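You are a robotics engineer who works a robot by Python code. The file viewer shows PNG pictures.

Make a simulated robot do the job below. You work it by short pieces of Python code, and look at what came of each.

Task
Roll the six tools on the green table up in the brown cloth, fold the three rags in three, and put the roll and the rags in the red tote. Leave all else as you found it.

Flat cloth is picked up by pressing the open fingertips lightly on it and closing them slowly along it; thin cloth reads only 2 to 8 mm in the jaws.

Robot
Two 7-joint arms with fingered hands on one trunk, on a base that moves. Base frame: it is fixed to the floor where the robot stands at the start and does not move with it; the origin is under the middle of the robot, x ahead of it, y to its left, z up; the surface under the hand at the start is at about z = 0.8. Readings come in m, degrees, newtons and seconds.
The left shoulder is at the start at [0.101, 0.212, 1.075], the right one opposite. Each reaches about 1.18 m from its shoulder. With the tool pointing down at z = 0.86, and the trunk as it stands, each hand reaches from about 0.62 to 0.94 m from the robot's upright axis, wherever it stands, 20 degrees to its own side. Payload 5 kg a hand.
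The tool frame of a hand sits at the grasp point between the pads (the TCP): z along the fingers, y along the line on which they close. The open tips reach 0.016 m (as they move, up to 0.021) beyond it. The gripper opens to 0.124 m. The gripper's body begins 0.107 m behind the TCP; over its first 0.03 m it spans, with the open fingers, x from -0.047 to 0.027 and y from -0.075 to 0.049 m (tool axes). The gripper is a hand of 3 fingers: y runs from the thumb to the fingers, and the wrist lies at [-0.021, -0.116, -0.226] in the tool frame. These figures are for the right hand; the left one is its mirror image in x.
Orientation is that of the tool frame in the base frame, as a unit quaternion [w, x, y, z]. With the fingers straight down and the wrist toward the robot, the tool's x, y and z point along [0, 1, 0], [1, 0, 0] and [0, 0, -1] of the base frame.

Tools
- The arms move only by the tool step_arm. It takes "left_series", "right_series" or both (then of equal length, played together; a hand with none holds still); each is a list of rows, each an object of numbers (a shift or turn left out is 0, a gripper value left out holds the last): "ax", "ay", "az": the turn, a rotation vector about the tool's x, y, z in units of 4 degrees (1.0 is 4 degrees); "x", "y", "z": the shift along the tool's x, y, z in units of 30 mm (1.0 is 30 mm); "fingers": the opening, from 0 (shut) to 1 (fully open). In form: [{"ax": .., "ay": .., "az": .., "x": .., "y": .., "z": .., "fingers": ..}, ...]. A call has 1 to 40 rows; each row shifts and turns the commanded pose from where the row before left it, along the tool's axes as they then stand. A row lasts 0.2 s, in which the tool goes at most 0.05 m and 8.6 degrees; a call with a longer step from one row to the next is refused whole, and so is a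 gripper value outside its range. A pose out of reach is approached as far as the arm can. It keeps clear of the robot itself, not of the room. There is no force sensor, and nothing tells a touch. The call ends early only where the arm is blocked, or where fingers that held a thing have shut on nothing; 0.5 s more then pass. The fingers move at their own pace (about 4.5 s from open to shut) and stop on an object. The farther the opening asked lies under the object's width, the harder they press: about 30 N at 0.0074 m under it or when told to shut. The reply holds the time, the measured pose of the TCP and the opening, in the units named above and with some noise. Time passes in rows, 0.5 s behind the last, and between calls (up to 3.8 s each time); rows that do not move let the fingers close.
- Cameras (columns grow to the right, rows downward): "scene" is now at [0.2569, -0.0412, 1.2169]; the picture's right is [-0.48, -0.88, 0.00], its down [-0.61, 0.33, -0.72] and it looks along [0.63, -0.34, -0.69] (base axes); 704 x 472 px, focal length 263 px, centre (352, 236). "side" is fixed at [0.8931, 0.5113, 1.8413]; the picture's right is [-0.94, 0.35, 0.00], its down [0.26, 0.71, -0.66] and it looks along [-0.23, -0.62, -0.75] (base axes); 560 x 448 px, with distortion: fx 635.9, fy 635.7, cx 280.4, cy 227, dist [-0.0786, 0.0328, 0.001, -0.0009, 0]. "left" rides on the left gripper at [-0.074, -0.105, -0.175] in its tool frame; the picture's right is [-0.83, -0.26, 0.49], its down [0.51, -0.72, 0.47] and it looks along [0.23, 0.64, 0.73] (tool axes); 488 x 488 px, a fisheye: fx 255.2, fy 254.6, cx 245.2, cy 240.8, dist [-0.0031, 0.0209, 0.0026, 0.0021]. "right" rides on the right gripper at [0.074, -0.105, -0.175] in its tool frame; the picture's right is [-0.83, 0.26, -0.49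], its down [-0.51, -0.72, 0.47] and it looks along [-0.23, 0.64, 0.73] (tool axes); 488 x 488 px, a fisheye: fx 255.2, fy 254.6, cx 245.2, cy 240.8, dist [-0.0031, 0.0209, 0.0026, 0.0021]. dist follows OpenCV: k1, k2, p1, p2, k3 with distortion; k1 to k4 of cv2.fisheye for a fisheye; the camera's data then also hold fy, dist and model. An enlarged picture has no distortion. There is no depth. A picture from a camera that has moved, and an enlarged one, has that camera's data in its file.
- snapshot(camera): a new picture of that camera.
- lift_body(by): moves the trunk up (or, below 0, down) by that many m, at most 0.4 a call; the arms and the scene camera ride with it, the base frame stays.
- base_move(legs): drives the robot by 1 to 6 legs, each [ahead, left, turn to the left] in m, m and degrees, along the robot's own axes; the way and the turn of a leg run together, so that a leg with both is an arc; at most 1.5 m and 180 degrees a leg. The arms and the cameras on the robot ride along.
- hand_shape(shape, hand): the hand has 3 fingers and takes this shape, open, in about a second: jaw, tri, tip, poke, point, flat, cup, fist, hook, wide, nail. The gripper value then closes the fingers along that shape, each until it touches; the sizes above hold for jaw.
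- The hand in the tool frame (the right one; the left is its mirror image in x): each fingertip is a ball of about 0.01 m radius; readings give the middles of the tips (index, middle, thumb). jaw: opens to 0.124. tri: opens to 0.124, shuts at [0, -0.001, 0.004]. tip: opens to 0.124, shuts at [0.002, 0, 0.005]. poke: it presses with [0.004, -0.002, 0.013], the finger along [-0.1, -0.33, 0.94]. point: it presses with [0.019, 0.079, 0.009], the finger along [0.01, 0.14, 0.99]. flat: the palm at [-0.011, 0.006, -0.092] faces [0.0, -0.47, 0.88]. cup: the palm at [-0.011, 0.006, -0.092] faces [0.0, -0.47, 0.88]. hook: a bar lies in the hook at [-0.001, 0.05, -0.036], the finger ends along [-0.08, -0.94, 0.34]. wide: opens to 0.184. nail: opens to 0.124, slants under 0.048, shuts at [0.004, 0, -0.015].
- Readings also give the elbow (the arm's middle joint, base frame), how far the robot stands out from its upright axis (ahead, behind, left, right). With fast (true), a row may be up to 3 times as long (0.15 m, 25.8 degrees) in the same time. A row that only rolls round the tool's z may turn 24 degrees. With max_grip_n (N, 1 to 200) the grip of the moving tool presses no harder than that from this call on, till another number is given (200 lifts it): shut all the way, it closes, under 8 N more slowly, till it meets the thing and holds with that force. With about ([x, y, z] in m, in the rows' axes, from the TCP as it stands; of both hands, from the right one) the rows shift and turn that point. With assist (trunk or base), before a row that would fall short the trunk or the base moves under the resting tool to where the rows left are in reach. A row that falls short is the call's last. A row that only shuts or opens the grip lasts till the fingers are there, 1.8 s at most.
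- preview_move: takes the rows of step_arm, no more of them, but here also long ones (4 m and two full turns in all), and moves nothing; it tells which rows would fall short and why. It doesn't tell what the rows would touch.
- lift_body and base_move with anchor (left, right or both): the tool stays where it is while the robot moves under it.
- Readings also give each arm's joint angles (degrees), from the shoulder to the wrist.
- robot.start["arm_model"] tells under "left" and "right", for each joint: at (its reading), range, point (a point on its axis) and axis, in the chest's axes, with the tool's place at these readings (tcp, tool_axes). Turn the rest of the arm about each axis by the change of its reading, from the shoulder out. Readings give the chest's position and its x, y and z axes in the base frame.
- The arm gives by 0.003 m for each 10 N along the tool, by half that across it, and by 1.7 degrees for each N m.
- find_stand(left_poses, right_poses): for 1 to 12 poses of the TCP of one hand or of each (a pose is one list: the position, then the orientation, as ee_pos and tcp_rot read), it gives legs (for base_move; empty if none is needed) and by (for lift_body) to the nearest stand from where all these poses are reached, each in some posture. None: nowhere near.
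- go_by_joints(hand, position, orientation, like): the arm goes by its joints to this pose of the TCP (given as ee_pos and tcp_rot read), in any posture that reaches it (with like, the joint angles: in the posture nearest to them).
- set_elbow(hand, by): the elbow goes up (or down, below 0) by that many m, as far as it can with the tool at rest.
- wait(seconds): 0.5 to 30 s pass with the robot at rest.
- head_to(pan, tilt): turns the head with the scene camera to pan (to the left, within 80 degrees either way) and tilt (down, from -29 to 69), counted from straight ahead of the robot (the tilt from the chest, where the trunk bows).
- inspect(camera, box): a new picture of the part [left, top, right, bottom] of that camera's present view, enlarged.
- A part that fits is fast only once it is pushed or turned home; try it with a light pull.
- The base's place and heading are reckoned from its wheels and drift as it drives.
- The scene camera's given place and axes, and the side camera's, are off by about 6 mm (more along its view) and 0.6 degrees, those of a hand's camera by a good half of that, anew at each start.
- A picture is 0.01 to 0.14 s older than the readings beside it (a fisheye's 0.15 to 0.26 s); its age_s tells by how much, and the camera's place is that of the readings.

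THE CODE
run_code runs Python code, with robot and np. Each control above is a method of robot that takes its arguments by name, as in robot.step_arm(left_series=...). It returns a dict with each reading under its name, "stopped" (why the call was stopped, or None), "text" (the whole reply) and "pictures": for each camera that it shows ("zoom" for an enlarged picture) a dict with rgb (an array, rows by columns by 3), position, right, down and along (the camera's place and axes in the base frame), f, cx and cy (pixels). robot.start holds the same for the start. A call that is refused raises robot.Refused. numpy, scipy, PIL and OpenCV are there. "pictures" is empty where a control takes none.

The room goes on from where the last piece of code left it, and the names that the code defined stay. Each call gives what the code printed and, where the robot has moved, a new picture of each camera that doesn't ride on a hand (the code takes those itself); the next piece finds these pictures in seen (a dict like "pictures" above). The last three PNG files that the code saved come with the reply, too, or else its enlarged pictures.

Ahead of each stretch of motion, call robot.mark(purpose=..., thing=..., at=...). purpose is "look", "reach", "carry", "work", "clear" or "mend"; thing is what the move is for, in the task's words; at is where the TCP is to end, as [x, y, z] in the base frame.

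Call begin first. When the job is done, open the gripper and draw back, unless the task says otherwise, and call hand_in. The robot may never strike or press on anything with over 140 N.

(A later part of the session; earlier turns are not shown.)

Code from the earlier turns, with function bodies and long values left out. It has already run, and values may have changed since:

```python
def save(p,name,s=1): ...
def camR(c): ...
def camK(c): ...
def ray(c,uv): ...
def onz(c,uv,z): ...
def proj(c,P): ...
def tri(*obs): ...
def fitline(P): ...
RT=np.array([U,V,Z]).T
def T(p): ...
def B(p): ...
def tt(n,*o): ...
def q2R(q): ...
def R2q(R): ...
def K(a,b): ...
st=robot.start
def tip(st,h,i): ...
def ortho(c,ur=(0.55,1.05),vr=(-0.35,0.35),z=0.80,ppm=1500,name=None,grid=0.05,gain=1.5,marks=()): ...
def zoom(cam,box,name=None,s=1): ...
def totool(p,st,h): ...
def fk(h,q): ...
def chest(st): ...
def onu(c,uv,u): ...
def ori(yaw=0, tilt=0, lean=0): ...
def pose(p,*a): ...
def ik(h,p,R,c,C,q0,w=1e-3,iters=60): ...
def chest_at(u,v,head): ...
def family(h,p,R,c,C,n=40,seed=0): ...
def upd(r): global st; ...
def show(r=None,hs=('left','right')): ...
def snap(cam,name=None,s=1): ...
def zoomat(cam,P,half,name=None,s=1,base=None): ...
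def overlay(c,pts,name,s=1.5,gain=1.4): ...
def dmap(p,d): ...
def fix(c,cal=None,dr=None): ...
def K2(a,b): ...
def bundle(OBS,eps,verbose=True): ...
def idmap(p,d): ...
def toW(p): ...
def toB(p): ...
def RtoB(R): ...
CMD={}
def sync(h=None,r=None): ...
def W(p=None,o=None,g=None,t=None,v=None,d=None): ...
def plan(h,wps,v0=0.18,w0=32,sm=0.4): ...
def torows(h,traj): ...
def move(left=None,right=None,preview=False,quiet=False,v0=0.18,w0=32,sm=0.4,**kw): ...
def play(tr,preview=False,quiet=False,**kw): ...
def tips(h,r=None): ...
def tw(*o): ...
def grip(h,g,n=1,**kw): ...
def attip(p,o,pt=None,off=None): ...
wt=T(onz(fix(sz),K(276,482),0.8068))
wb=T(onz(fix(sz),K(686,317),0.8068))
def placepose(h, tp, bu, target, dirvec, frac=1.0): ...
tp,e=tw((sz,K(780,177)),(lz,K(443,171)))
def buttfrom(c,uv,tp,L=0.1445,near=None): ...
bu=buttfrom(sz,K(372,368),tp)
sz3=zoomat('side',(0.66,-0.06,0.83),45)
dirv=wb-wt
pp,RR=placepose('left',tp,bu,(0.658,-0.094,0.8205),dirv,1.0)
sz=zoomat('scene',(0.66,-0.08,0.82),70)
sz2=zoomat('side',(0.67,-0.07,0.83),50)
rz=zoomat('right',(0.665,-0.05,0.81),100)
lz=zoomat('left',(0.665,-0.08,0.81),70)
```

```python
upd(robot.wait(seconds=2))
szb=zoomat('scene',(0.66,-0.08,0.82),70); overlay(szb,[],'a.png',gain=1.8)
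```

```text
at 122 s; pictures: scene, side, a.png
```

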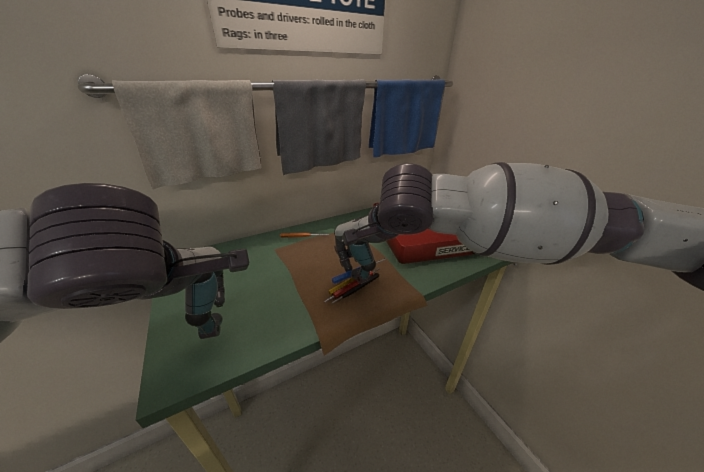

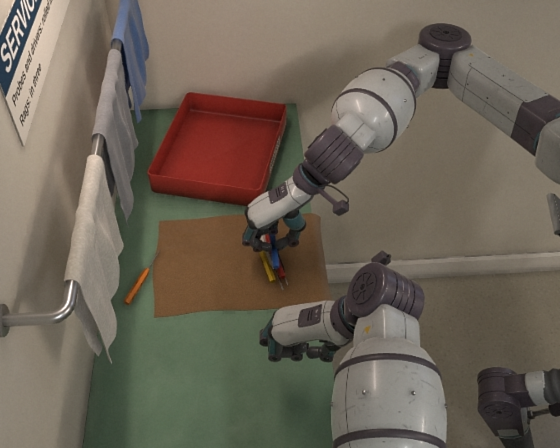

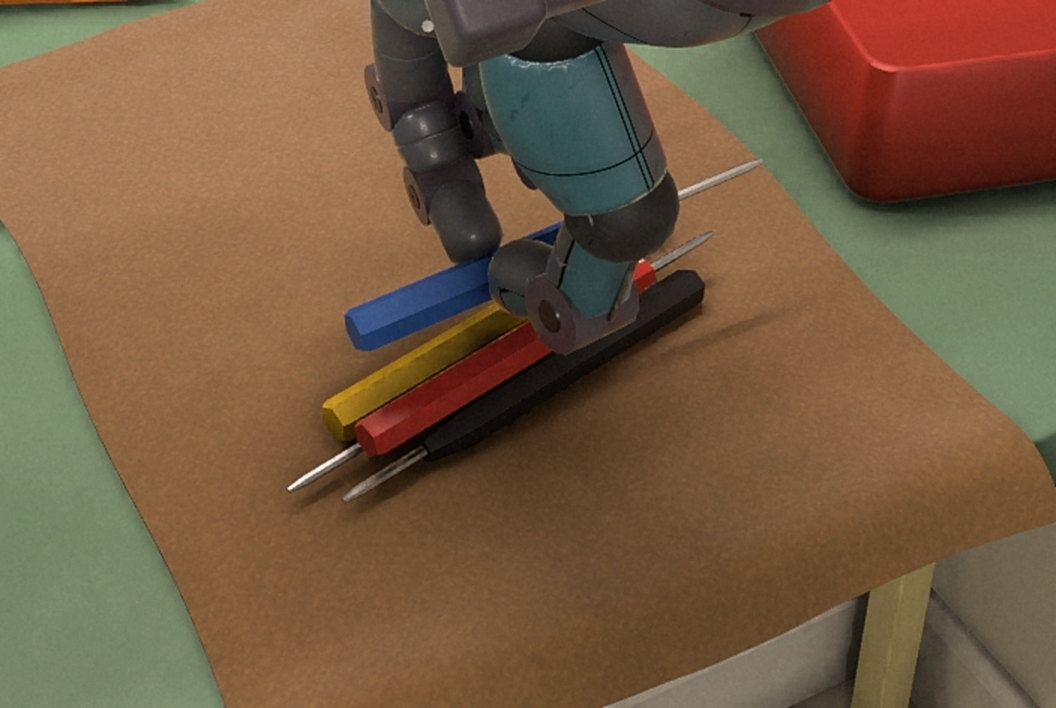

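```python
bu,_=tw((sz,K(355,331)),(sz2,K(437,444)))
tp,e=tw((sz,K(762,161)),(lz,K(476,215))); tp=buttfrom(sz,K(762,161),bu,0.1455); print(tp)
dv=np.array([0.222,-1,0])
pp,RR=placepose('right',tp,bu,(0.683+0.222*0.015+0.001,-0.095,0.829),dv,1.0); print(pp)
pp[2]=0.8245
move(right=[W(pp+[0,0,0.012],RR,v=0.04),W(pp,RR,v=0.03)],quiet=True)
grip('right',0.023)
robot.mark(purpose="reach",thing="the orange tool",at=[float(x) for x in toB((0.944,-0.039,0.7995))])
move(right=[W(d=(0,0,0.03),v=0.07),W((0.92,-0.04,0.86),(-23.5,6),v=0.18),W((0.944,-0.0392,0.84),v=0.08),W((0.944,-0.0392,0.821),v=0.04)])
sz=zoomat('scene',(0.66,-0.08,0.82),70); overlay(sz,[],'a.png',gain=1.8)
sz2=zoomat('side',(0.95,-0.03,0.83),40); overlay(sz2,list(tips('right')),'b.png',gain=1.4)
```

```text
[ 0.6763 -0.1706  0.853 ]
turn [2.8 0.6 9.8] mid-tcp [-0.0021 -0.016   0.0074]
[ 0.6865 -0.0786  0.8224]
right open 0.0234 [[0.005, 0.022, -0.0142], [-0.0126, -0.0052, -0.0568], [0.0029, -0.0238, -0.0161]] err [-0.9 -0.2  0.2]
right err mm [-0.9 -0.  -0.9] deg [ 0.2 -0.  -0.2]
right tcp [ 0.9433 -0.0399  0.8201] y [ 0.91 -0.4   0.1 ] z [ 0.09 -0.04 -0.99] open 0.0234 q [119.7, 28.8, -84.6, 84.2, 43.4, -75.8, 72.0] elbow [ 0.465 -0.285  1.026]
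t 128.6 base [0.0792, 0.2045, -27.8] chest [0.1572, 0.1665, 1.0872] []
at 129 s; pictures: scene, side, a.png, b.png
```

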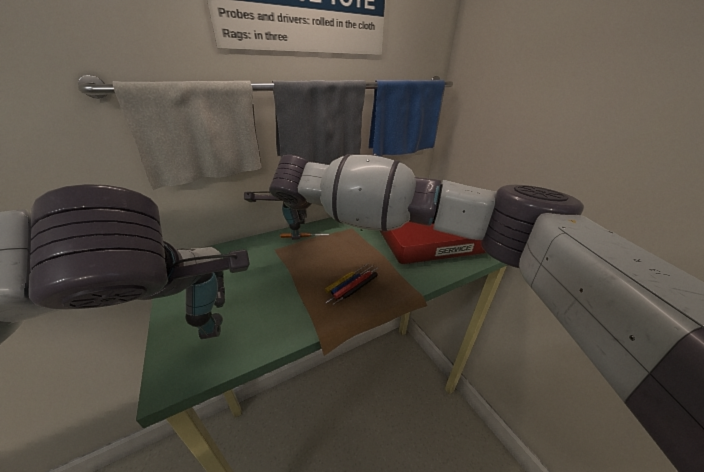

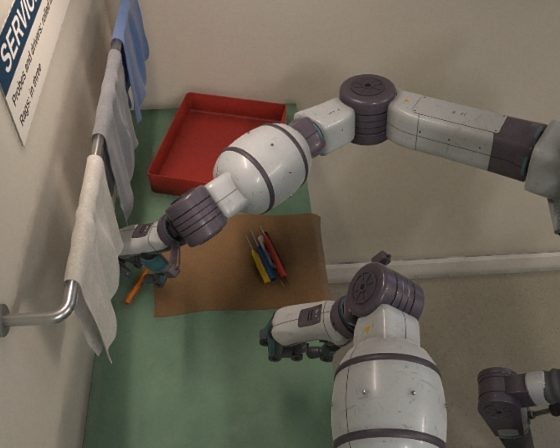

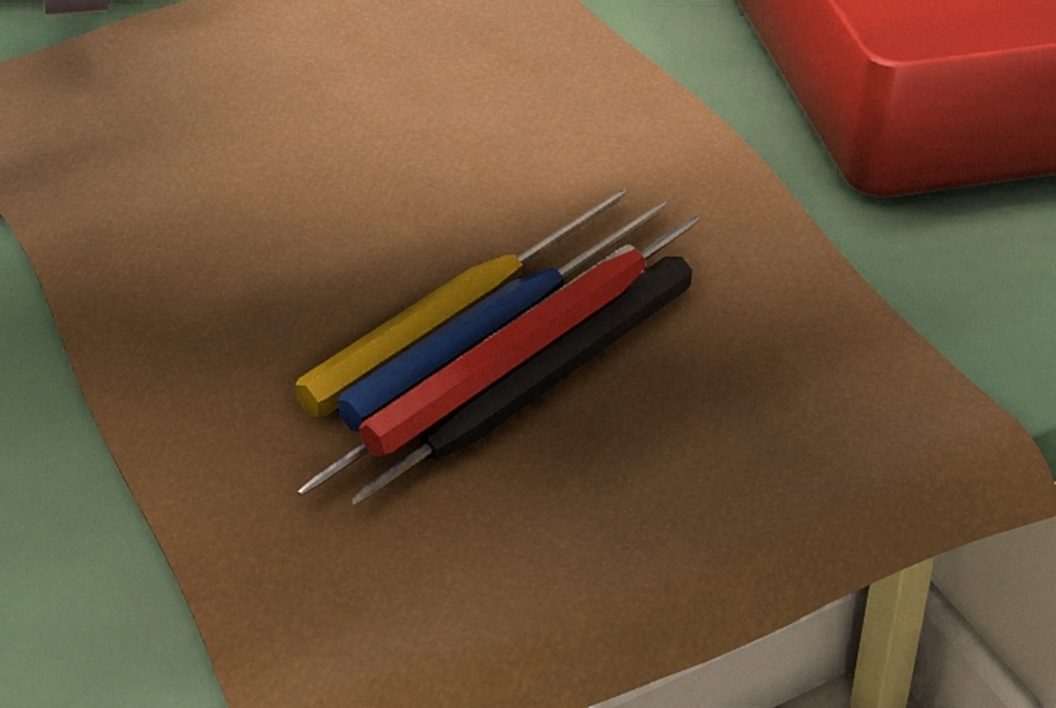

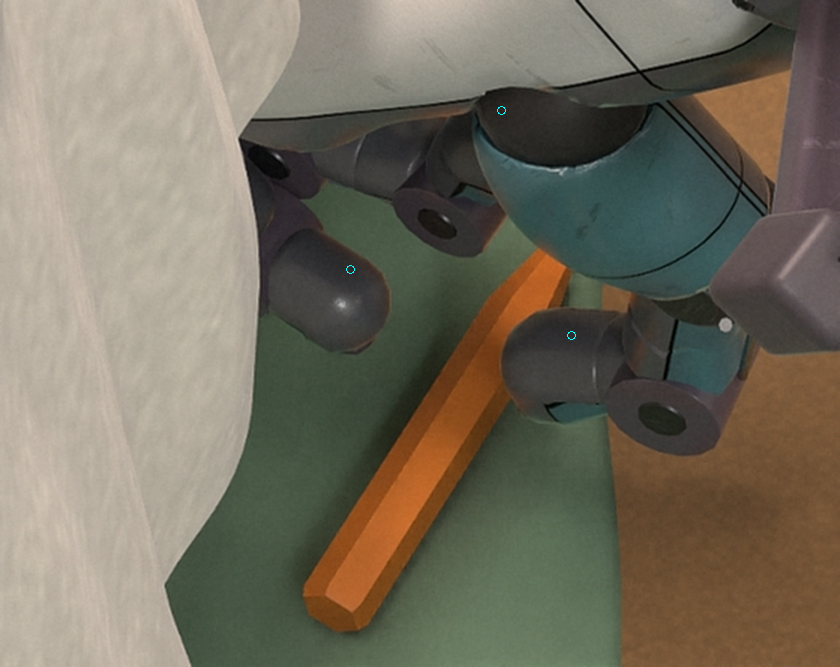

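```python
move(right=[W((0.944,-0.0392,0.7995),v=0.03)],max_grip_n=5,quiet=True)
grip('right',0.0)
robot.mark(purpose="carry",thing="the orange tool",at=[float(x) for x in toB((0.685,-0.075,0.82))])
move(right=[W(d=(0,0,0.015),v=0.03),W(d=(-0.015,0.0,0.03),v=0.08)],quiet=True); print(st['right_opening'])
if st['right_opening']>0.0015:
    move(right=[W((0.72,-0.07,0.86),(12,0),v=0.16),W((0.69,-0.078,0.845),v=0.08)])
sz=zoomat('scene',(0.66,-0.08,0.82),70); overlay(sz,[],'a.png',gain=1.8)
sz2=zoomat('side',(0.67,-0.07,0.83),50); overlay(sz2,[],'b.png',gain=1.4)
```

```text
right open 0.0049 [[0.0059, 0.0102, -0.0145], [-0.0132, -0.0047, -0.0631], [0.0029, -0.0161, -0.0168]] err [-1.1  0.  -1.5]
0.0042
right err mm [-1.1  0.3 -0.2] deg [0.3 0.3 0.1]
right tcp [ 0.689  -0.0781  0.8448] y [ 0.98  0.2  -0.01] z [-0.01  0.   -1.  ] open 0.0042 q [119.6, 58.7, -82.0, 121.0, 63.5, -65.4, 43.8] elbow [ 0.275 -0.443  1.045]
t 135.8 base [0.0792, 0.2045, -27.8] chest [0.1574, 0.1664, 1.0869] []
at 136 s; pictures: scene, side, a.png, b.png
```

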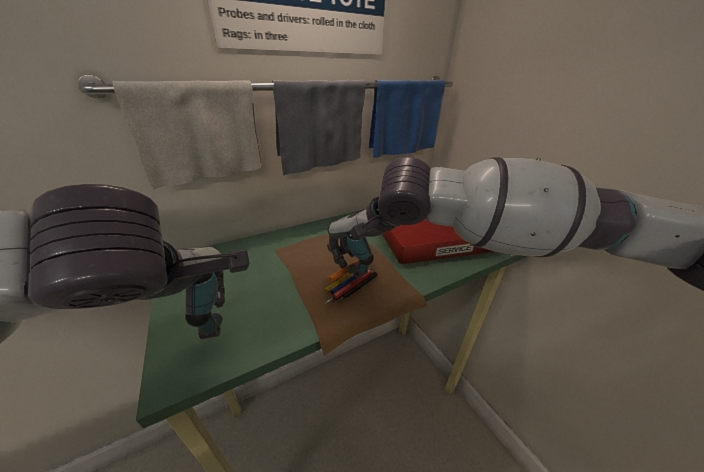

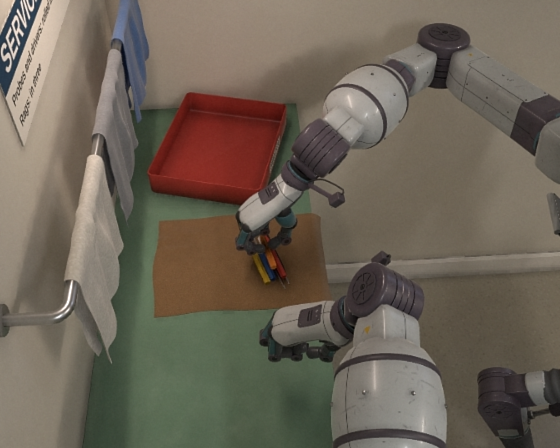

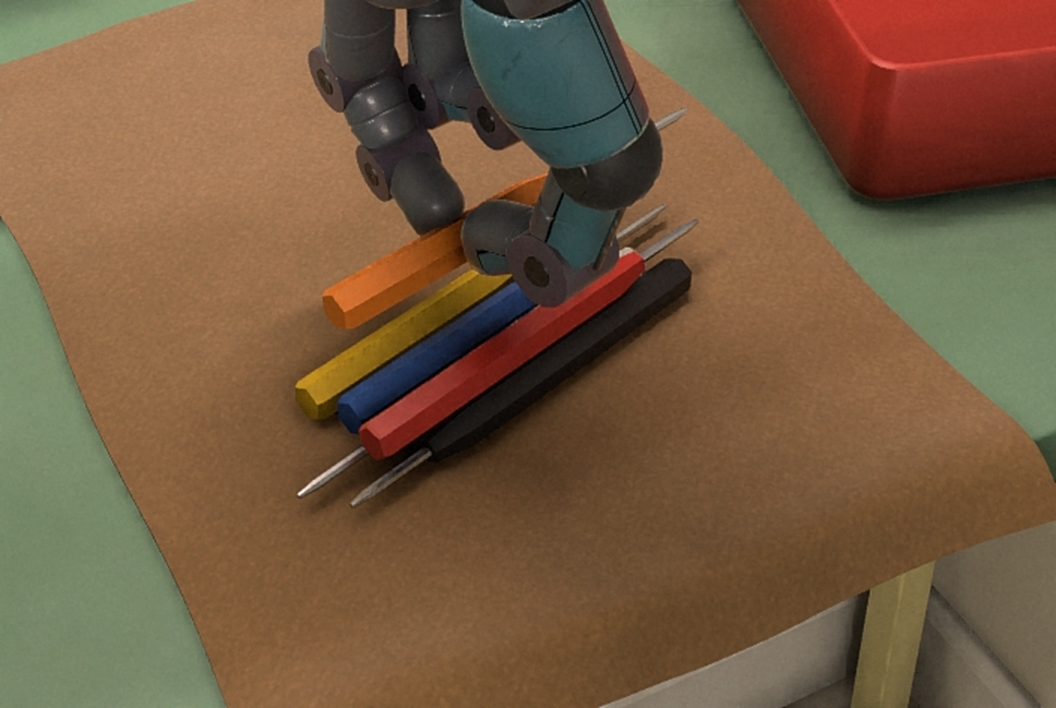

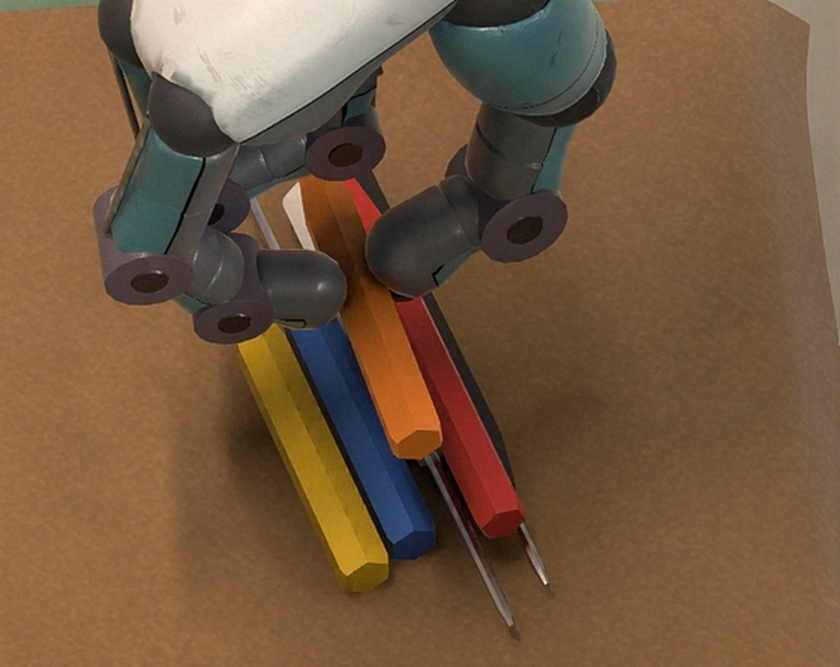

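```python
yb,_=tw((sz,K(308,399)),(sz2,K(364,577))); bb_,_=tw((sz,K(349,414)),(sz2,K(411,545))); bu,_=tw((sz,K(335,310)),(sz2,K(417,445)))
btip=T(onz(fix(sz),K(667,206),0.8068)); tp=buttfrom(sz,K(686,109),bu,0.1455); print(yb,bb_,btip,bu,tp)
dv=btip-bb_; dv[2]=0; dv/=np.linalg.norm(dv)
gm=(yb+bb_)/2+dv*0.0725; gm[2]=0.824
pp,RR=placepose('right',tp,bu,gm,dv,1.0); print(pp)
pp[2]=0.818
move(right=[W(pp+[0,0,0.012],RR,v=0.04),W(pp,RR,v=0.025)],quiet=True)
grip('right',0.023)
robot.mark(purpose="clear",thing="the orange tool",at=[float(x) for x in toB((0.69,-0.085,0.865))])
move(right=[W(d=(0,0,0.02),v=0.05),W((0.69,-0.085,0.865),(14,0),v=0.08)])
sz=zoomat('scene',(0.66,-0.08,0.82),70); overlay(sz,[],'a.png',gain=1.8)
sz2=zoomat('side',(0.67,-0.07,0.82),60); overlay(sz2,[],'b.png',gain=1.4)
```

```text
[ 0.6879 -0.0169  0.806 ] [ 0.676  -0.0253  0.8065] [ 0.7174 -0.1638  0.8068] [ 0.6744 -0.0215  0.8507] [ 0.7091 -0.1628  0.8536]
turn [1.1 0.3 2.8] mid-tcp [ 0.0018 -0.0141  0.0071]
[ 0.7002 -0.0764  0.8172]
right open 0.0238 [[0.0051, 0.0204, -0.0155], [-0.0136, -0.0045, -0.0568], [0.0027, -0.0229, -0.0162]] err [-0.6  0.   0. ]
right err mm [-1.2 -0.3 -0.2] deg [ 0.3  0.2 -0.2]
right tcp [ 0.689  -0.0856  0.8648] y [ 0.97  0.24 -0.01] z [-0.01  0.   -1.  ] open 0.0238 q [120.9, 59.4, -80.9, 120.3, 67.2, -65.4, 39.4] elbow [ 0.269 -0.445  1.053]
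t 140.5 base [0.0792, 0.2045, -27.8] chest [0.1572, 0.1664, 1.0871] []
at 141 s; pictures: scene, side, a.png, b.png
```

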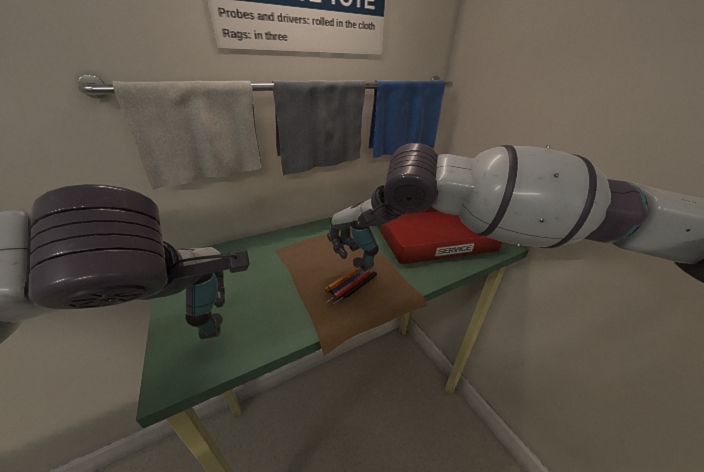

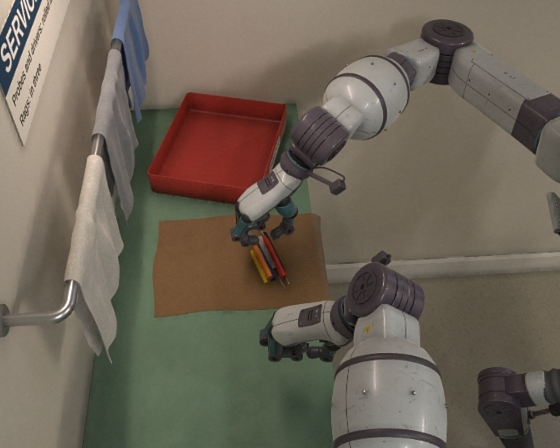

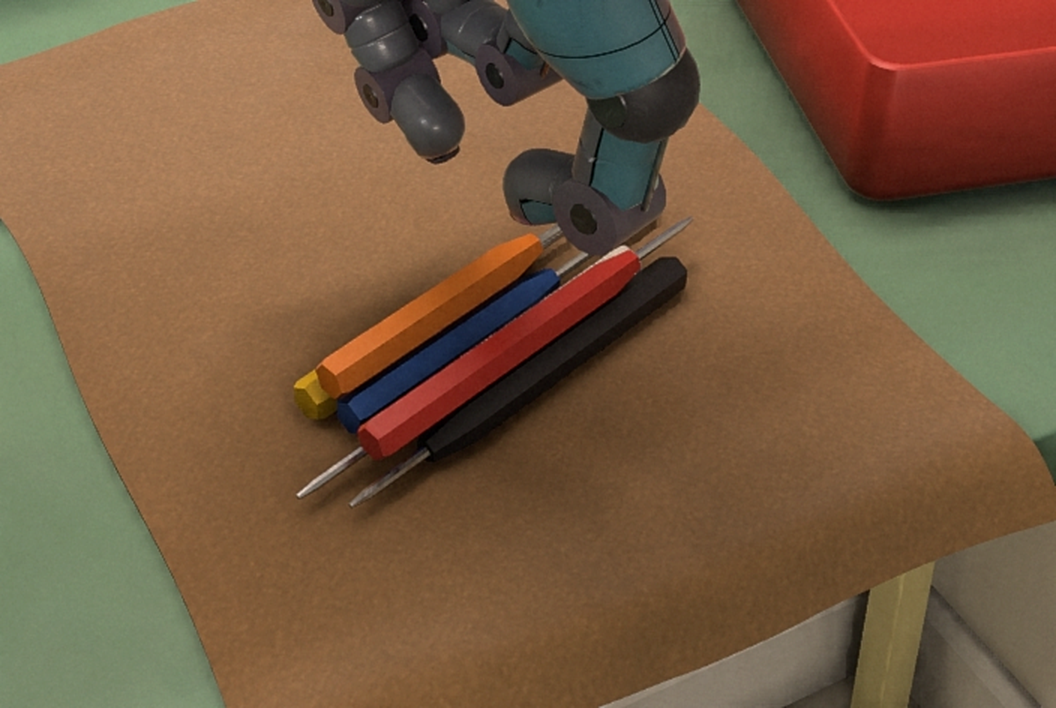

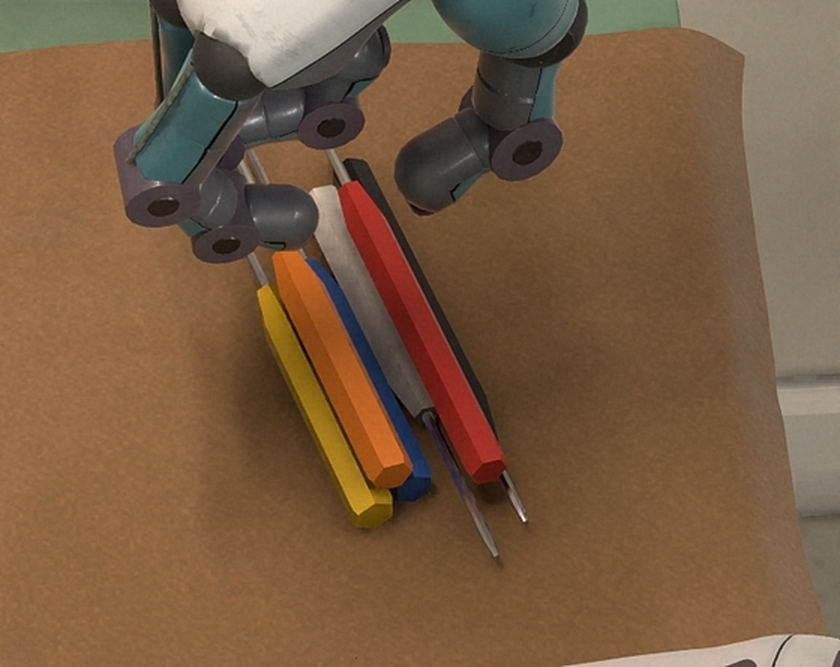

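```python
yb,_=tw((sz,K(307,400)),(sz2,K(373,514))); kt,_=tw((sz,K(350,505)),(sz2,K(526,523))); kb=T(onz(fix(sz),K(675,275),0.8068)); print(yb,kt,kb)
dv=(kb-kt); dv[2]=0; dv/=np.linalg.norm(dv); nrm=np.array([-dv[1],dv[0],0]); yawp=np.degrees(np.arctan2(nrm[1],nrm[0])); wid=(yb-kt)@nrm; print(yawp,wid)
ctr=kt+dv*0.073+nrm*wid/2; print(ctr)
ROFF=np.array([0.0005,0.005,-0.001])
robot.mark(purpose="work",thing="the six tools",at=[float(x) for x in toB((0.664,-0.08,0.819))])
r=upd(robot.hand_shape(shape='jaw',hand='right'))
pc=np.array([ctr[0],ctr[1],0.8195])-ROFF*[1,1,0]
move(right=[W(pc+[0,0,0.025],(yawp,0),g=0.066,t=1.2),W(pc,t=1.0)])
print(st['right_fingertips'])
sz2=zoomat('side',(0.68,-0.07,0.82),60); overlay(sz2,[],'b.png',gain=1.4)
```

```text
[ 0.6879 -0.017   0.8061] [ 0.6439 -0.0113  0.8057] [ 0.6856 -0.1473  0.8068]
17.064994287992462 0.040430356502893346
[ 0.6846 -0.0752  0.8057]
right err mm [-0.2 -0.4 -0.3] deg [0.3 0.  0.2]
right tcp [ 0.6841 -0.0809  0.8192] y [ 0.96  0.29 -0.01] z [-0.01 -0.   -1.  ] open 0.0658 q [117.5, 59.7, -83.0, 120.5, 64.0, -61.3, 38.0] elbow [ 0.267 -0.446  1.037]
t 144.4 base [0.0792, 0.2045, -27.8] chest [0.1571, 0.1664, 1.0875] []
[[0.0079, 0.0433, 0.0054], [-0.0149, 0.0437, 0.0044], [0.0003, -0.0442, 0.0041]]
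at 144 s; pictures: scene, side, b.png
```

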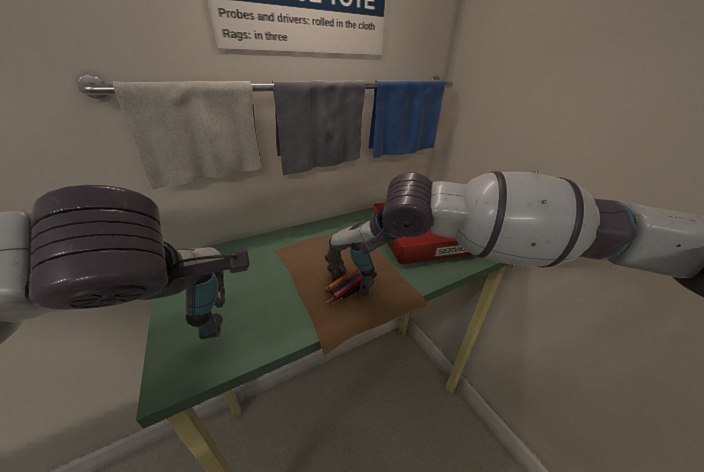

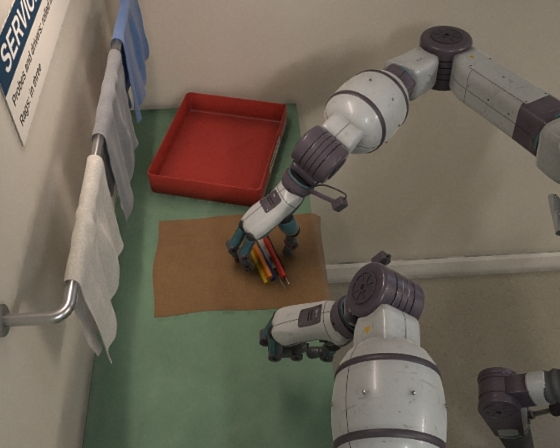

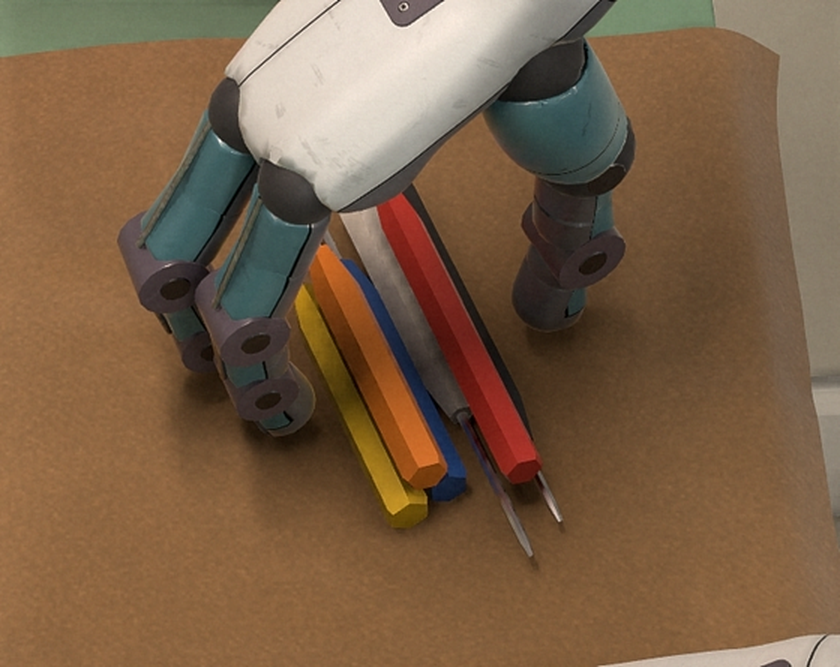

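```python
grip('right',0.047,max_grip_n=3)
move(right=[W(np.array([0.667,-0.078,0.8195])-ROFF*[1,1,0],(-0.5,0),t=1.6)])
print(st['right_fingertips'])
sz2=zoomat('side',(0.67,-0.07,0.82),60); overlay(sz2,[],'b.png',gain=1.4)
sz=zoomat('scene',(0.63,-0.08,0.80),95); overlay(sz,[],'a.png',gain=1.8)
```

```text
right open 0.0465 [[0.0089, 0.0326, 0.0052], [-0.0155, 0.0323, 0.0055], [0.0008, -0.0353, 0.0036]] err [-0.3 -0.4 -0.2]
right err mm [-0.1  0.1 -0.4] deg [0.2 0.1 0.1]
right tcp [ 0.6666 -0.0832  0.8191] y [ 1.   -0.01 -0.  ] z [-0.  0. -1.] open 0.0465 q [117.3, 59.4, -83.1, 125.8, 54.1, -71.6, 60.4] elbow [ 0.268 -0.445  1.034]
t 148.1 base [0.0792, 0.2045, -27.8] chest [0.1572, 0.1664, 1.0868] []
[[0.0089, 0.0326, 0.0052], [-0.0155, 0.0323, 0.0055], [0.0008, -0.0353, 0.0036]]
at 148 s; pictures: scene, side, b.png, a.png
```

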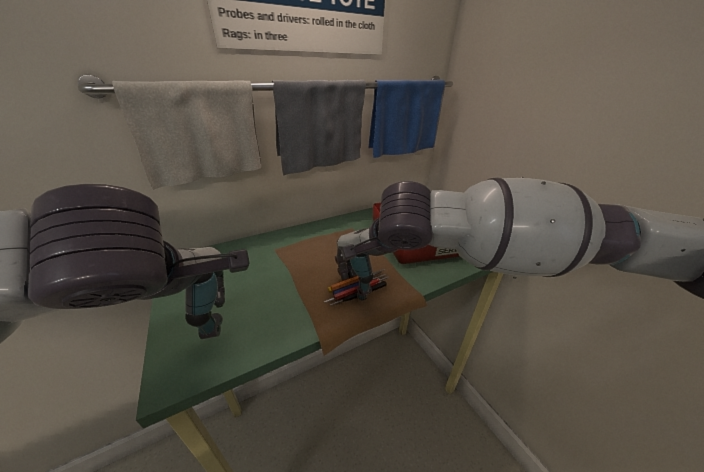

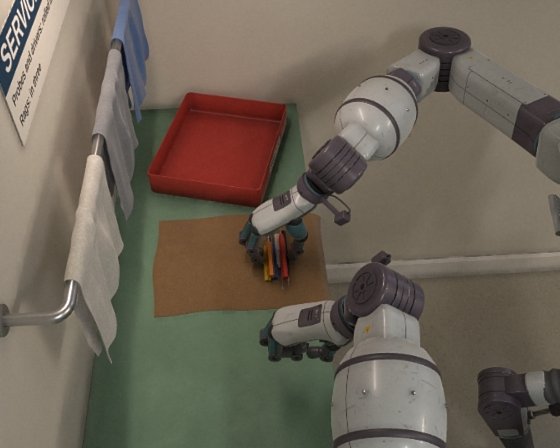

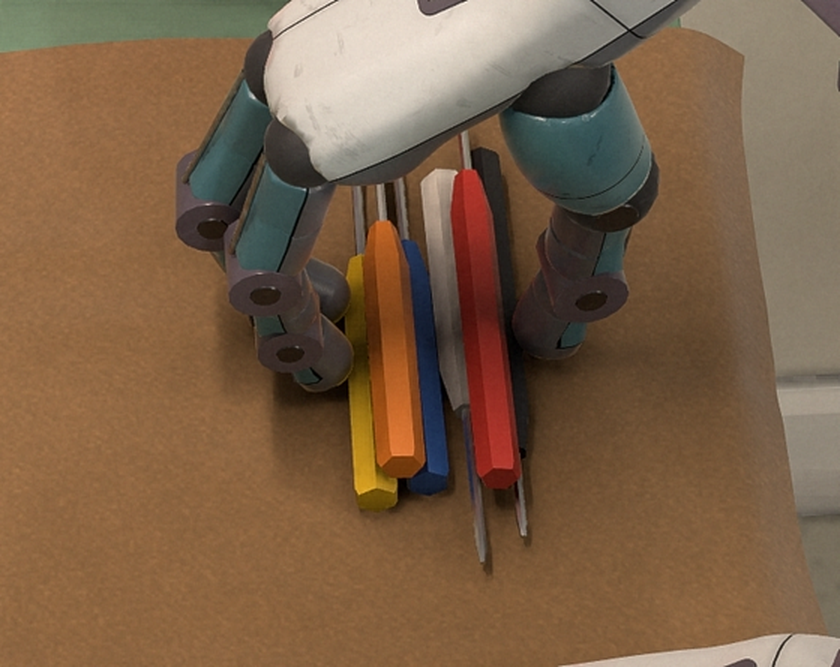

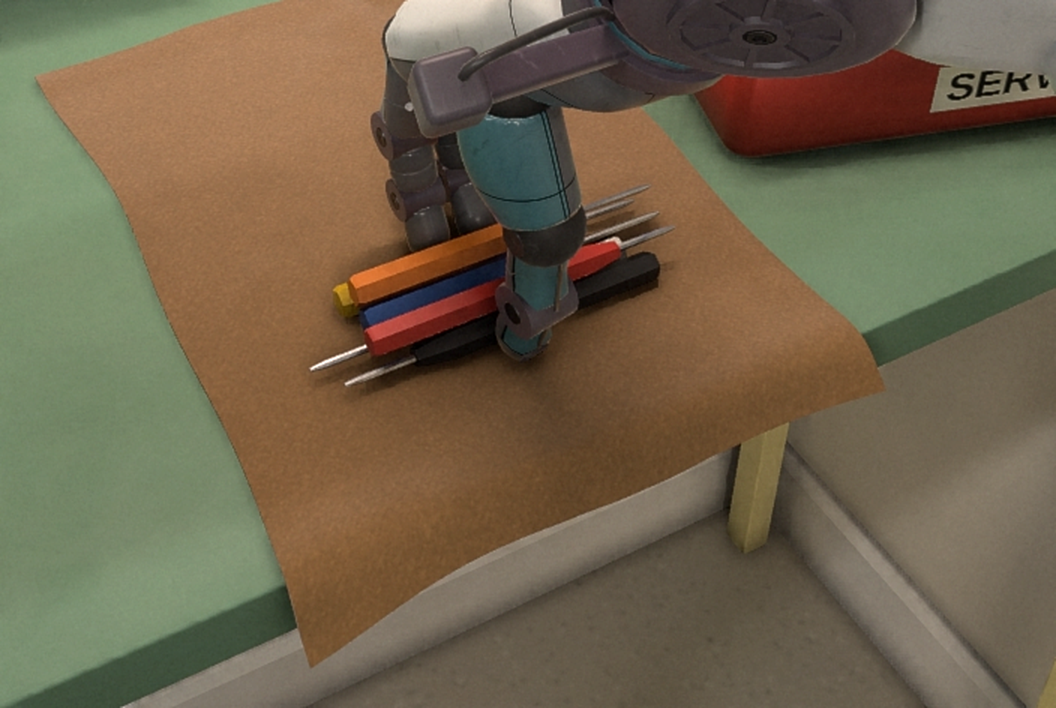

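```python
szd=zoomat('side',(0.57,-0.08,0.79),80); overlay(szd,[],'a.png',gain=1.4)
print('NR',tw((sz,K(886,390)),(sz2,K(744,55))))
c,C=chest(st)
for h,v,sg in (('left',0.025,-1),('right',-0.185,1)):
    for o in [(0,35,8*sg),(0,50,8*sg),(20*sg,35,0),(20*sg,50,0),(35*sg,45,0)]:
        p=toB((0.575,v,0.795)); q,e=ik(h,p,ori(*o),c,C,st[h+'_joint angles'],iters=200)
        print(h,o,q.round(0),round(e,4),T(c+C@fk(h,q)[2][3]).round(2))
    for o in [(0,-20,8*sg),(0,-35,8*sg),(20*sg,-25,0)]:
        p=toB((0.70,v,0.835)); q,e=ik(h,p,ori(*o),c,C,st[h+'_joint angles'],iters=200)
        print(h,'end',o,q.round(0),round(e,4),T(c+C@fk(h,q)[2][3]).round(2))
```

```text
NR (array([ 0.5592, -0.2071,  0.7861]), array([0.0001, 0.0001]))
left (0, 35, -8) [ 138.    5. -125.  135.   26. -115.  146.] 0.0003 [0.63 0.33 1.15]
left (0, 50, -8) [  88.   20.  -95.  133.  -42. -115.   84.] 0.0003 [0.54 0.47 0.78]
left (-20, 35, 0) [ 114.   24. -106.  139.   -4. -106.  100.] 0.0 [0.62 0.49 0.96]
left (-20, 50, 0) [ 111.   22. -114.  137.  -26. -111.  101.] 0.0 [0.61 0.47 0.94]
left (-35, 45, 0) [ 106.   35. -106.  140.  -24.  -84.   93.] 0.0002 [0.58 0.58 0.92]
left end (0, -20, -8) [119.  28. -80. 107.  68. -91.  92.] 0.0001 [0.62 0.51 1.02]
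left end (0, -35, -8) [119.  27. -79.  98.  83. -92.  85.] 0.0003 [0.63 0.5  1.02]
left end (-20, -25, 0) [123.  24. -84. 100.  76. -90.  66.] 0.0002 [0.63 0.48 1.05]
right (0, 35, 8) [ 97.  90. -88. 138. -17. -32. 103.] 0.0001 [ 0.02 -0.48  1.06]
right (0, 50, 8) [ 88.  89. -89. 136. -56. -41. 130.] 0.0001 [ 0.02 -0.48  1.05]
right (20, 35, 0) [105.  92. -93. 133. -18. -13.  95.] 0.0002 [ 0.01 -0.48  1.06]
right (20, 50, 0) [ 96.  91. -95. 130. -81. -27. 151.] 0.0002 [ 0.01 -0.48  1.06]
right (35, 45, 0) [101.  90. -93. 123.  41.  18.  29.] 0.0001 [ 0.01 -0.48  1.06]
right end (0, -20, 8) [122.  59. -82. 103.  84. -76.  37.] 0.0002 [ 0.27 -0.44  1.05]
right end (0, -35, 8) [124.  52. -85.  92.  93. -88.  33.] 0.0001 [ 0.33 -0.42  1.06]
right end (20, -25, 0) [125.  54. -86.  99.  86. -81.  14.] 0.0 [ 0.31 -0.43  1.07]
at 148 s; pictures: a.png
```

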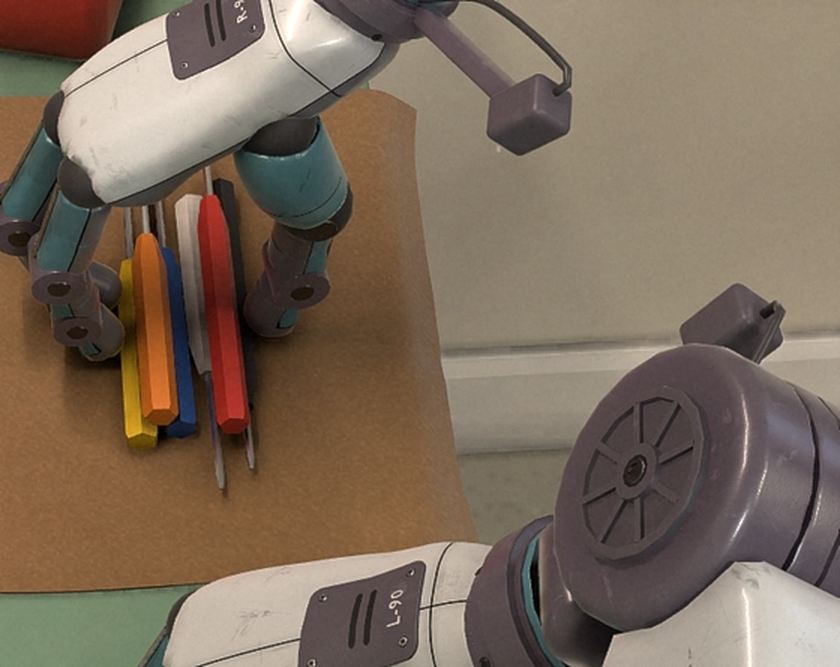

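```python
def thumbtcp(p,o,g,off):
    R=RT.T@(o if np.ndim(o)==2 else ori(*o))
    return np.array(p)-R@np.array([0,-(g/2+0.011),0.0035])-off
LOFF=np.array([0.001,0.0,0.0]); ROFF=np.array([0.0005,0.005,-0.001])
oL=(-22,40,0); oR=(6,40,4)
grip('right',0.064)
r=upd(robot.hand_shape(shape='jaw',hand='left'))
robot.mark(purpose="reach",thing="the near corners of the brown cloth",at=[float(x) for x in toB(thumbtcp((0.564,-0.185,0.77),oR,0.05,ROFF))])
wr=[W(d=(0,0,0.035),v=0.07),W(thumbtcp((0.548,-0.185,0.81),oR,0.05,ROFF),oR,g=0.05,t=2.0),W(thumbtcp((0.542,-0.185,0.775),oR,0.05,ROFF),t=0.8)]
wl=[W(g=0.05,t=0.5),W(thumbtcp((0.545,0.035,0.815),oL,0.05,LOFF),oL,t=2.0),W(thumbtcp((0.540,0.032,0.775),oL,0.05,LOFF),t=0.8)]
move(left=wl,right=wr,preview=True)
```

```text
right open 0.0623 [[0.008, 0.042, 0.0048], [-0.0151, 0.0422, 0.0054], [0.0, -0.0434, 0.0043]] err [-0.1  0.2 -0.4]
19 rows; left hand would fall short: row 9, 10 (row 9: joint 4 at its end (1 is at the shoulder); short by 0.009 m and 2.0 degrees; another posture of the arm reaches the last pose; with assist the robot looks for a place from which the rows are in reach)
left fingertips at the last pose, as now bent (base frame): [[0.582, -0.18, 0.84], [0.599, -0.162, 0.842], [0.503, -0.106, 0.753]]
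right fingertips at the last pose, as now bent (base frame): [[0.525, -0.34, 0.825], [0.522, -0.363, 0.824], [0.459, -0.336, 0.771]]
at 150 s; pictures: scene, side
```

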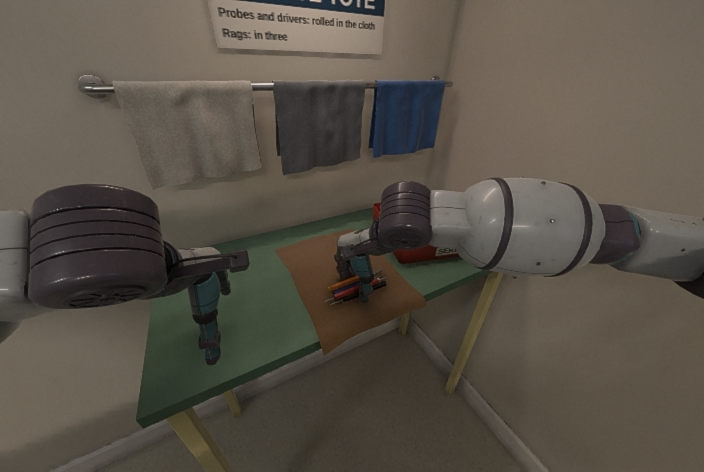

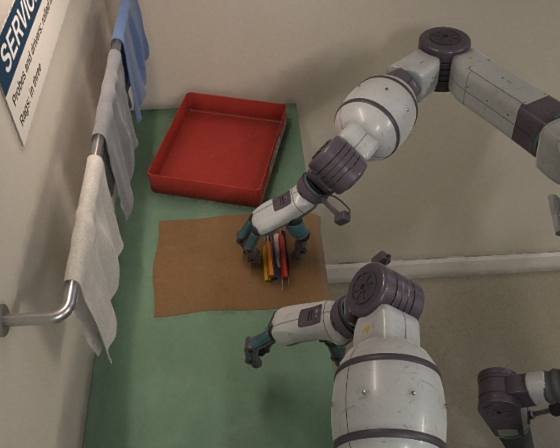

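```python
oL=(-20,38,0)
wl=[W((0.635,0.09,0.875),(-14,8),g=0.05,t=1.3),W(thumbtcp((0.547,0.030,0.805),oL,0.05,LOFF),oL,t=1.5),W(thumbtcp((0.541,0.030,0.775),oL,0.05,LOFF),t=0.7)]
r=move(left=wl,right=wr,preview=True)
if 'every row' in r['text']:
    move(left=wl,right=wr)
    print(tips('left'),tips('right'))
    sz=zoomat('scene',(0.57,-0.08,0.79),110); overlay(sz,list(tips('left'))+list(tips('right')),'a.png',gain=1.8)
    lz=zoomat('left',(0.57,0.02,0.79),70); overlay(lz,list(tips('left')),'b.png',gain=1.6)
    rz=zoomat('right',(0.57,-0.18,0.79),70); overlay(rz,list(tips('right')),'c.png',gain=1.6)
```

```text
20 rows; every row is in reach
left fingertips at the last pose, as now bent (base frame): [[0.587, -0.182, 0.836], [0.604, -0.164, 0.84], [0.502, -0.109, 0.753]]
right fingertips at the last pose, as now bent (base frame): [[0.525, -0.34, 0.825], [0.522, -0.363, 0.824], [0.459, -0.336, 0.771]]
left err mm [ 0.2 -0.6 -0.5] deg [ 0.1  0.1 -0. ]
right err mm [-0.4 -0.  -0.5] deg [0.3 0.1 0.2]
left tcp [0.5651 0.0202 0.7994] y [ 0.74 -0.27  0.61] z [ 0.58 -0.21 -0.79] open 0.05 q [116.4, 21.2, -110.1, 139.3, -5.5, -109.5, 104.0] elbow [0.627 0.461 0.98 ]
right tcp [ 0.5664 -0.1878  0.8013] y [0.77 0.08 0.64] z [ 0.63  0.14 -0.77] open 0.0497 q [95.8, 92.2, -89.1, 138.2, -31.8, -29.2, 111.5] elbow [ 0.    -0.48   1.066]
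t 156.5 base [0.0792, 0.2045, -27.8] chest [0.1575, 0.1663, 1.0865] []
[[0.5901 0.0031 0.8162]
 [0.5988 0.0251 0.8159]
 [0.5408 0.0293 0.7736]] [[ 0.5945 -0.176   0.8192]
 [ 0.5988 -0.1992  0.8193]
 [ 0.5416 -0.1902  0.7754]]
at 157 s; pictures: scene, side, a.png, b.png, c.png
```

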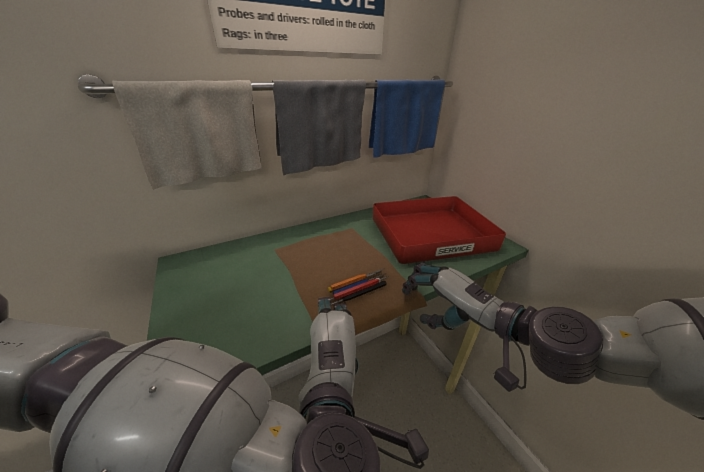

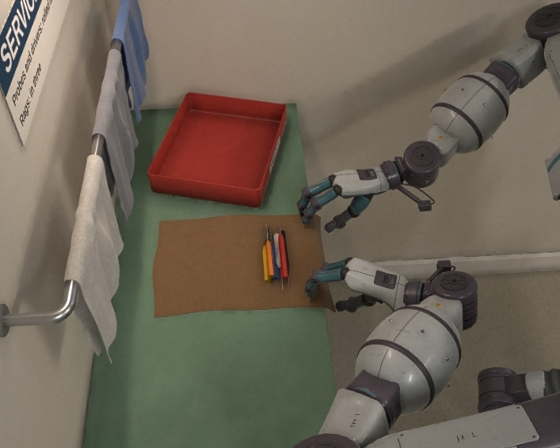

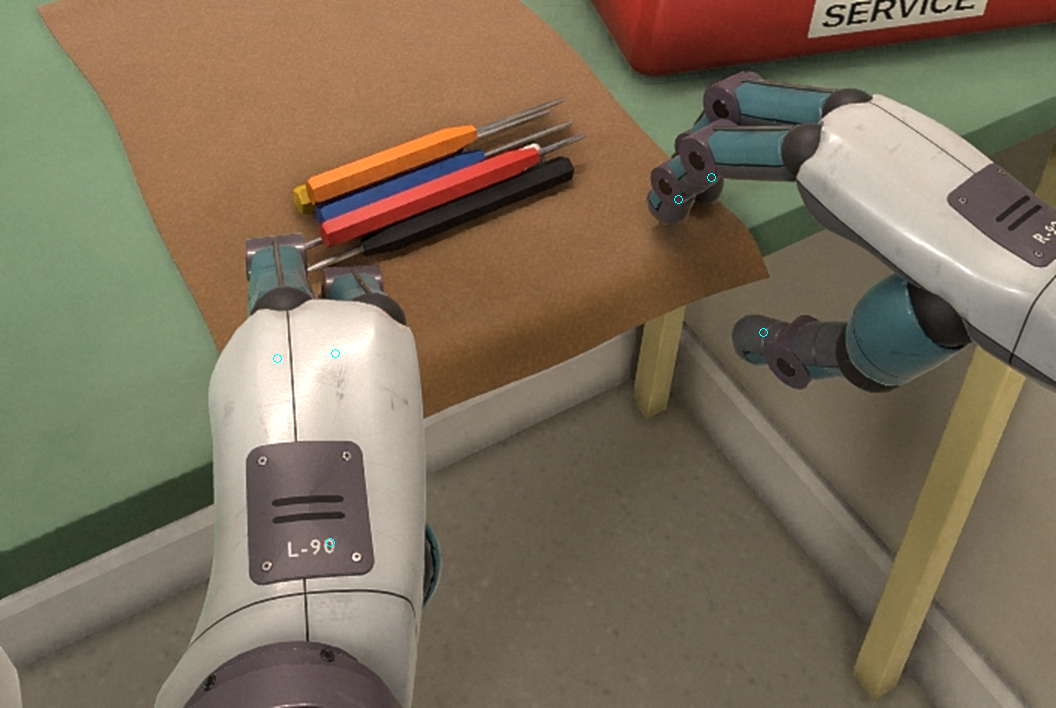

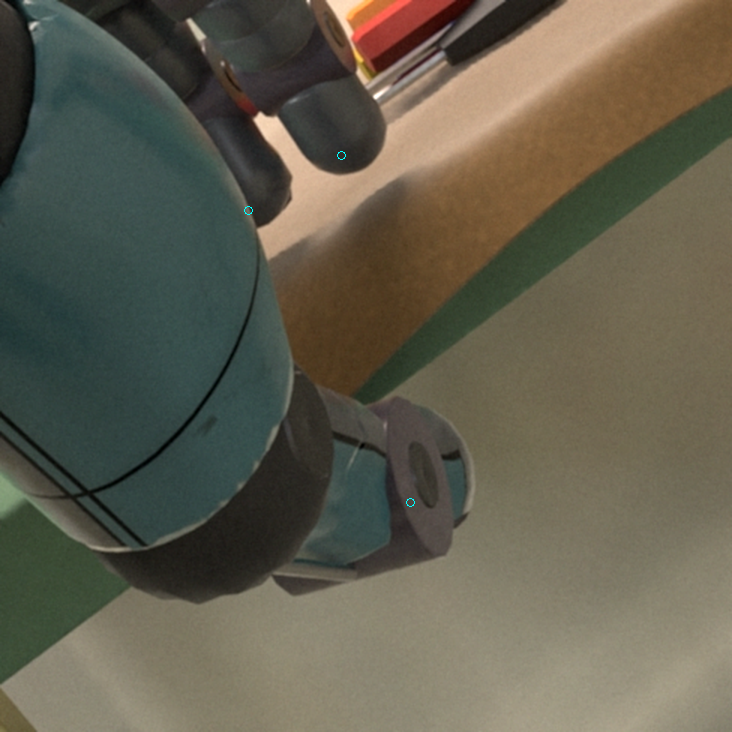

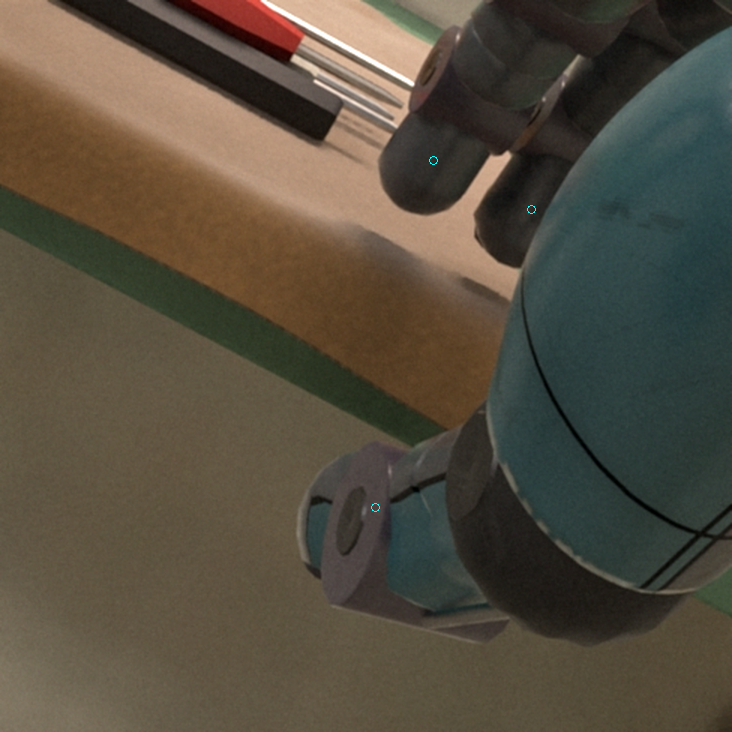

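```python
szl=zoomat('side',(0.57,0.025,0.79),35); overlay(szl,list(tips('left')),'a.png',gain=1.4)
szr=zoomat('side',(0.57,-0.185,0.79),35); overlay(szr,list(tips('right')),'b.png',gain=1.4)
rzl=zoomat('right',(0.56,0.02,0.785),50); overlay(rzl,list(tips('left')),'c.png',gain=1.6)
```

```text
at 157 s; pictures: a.png, b.png, c.png
```

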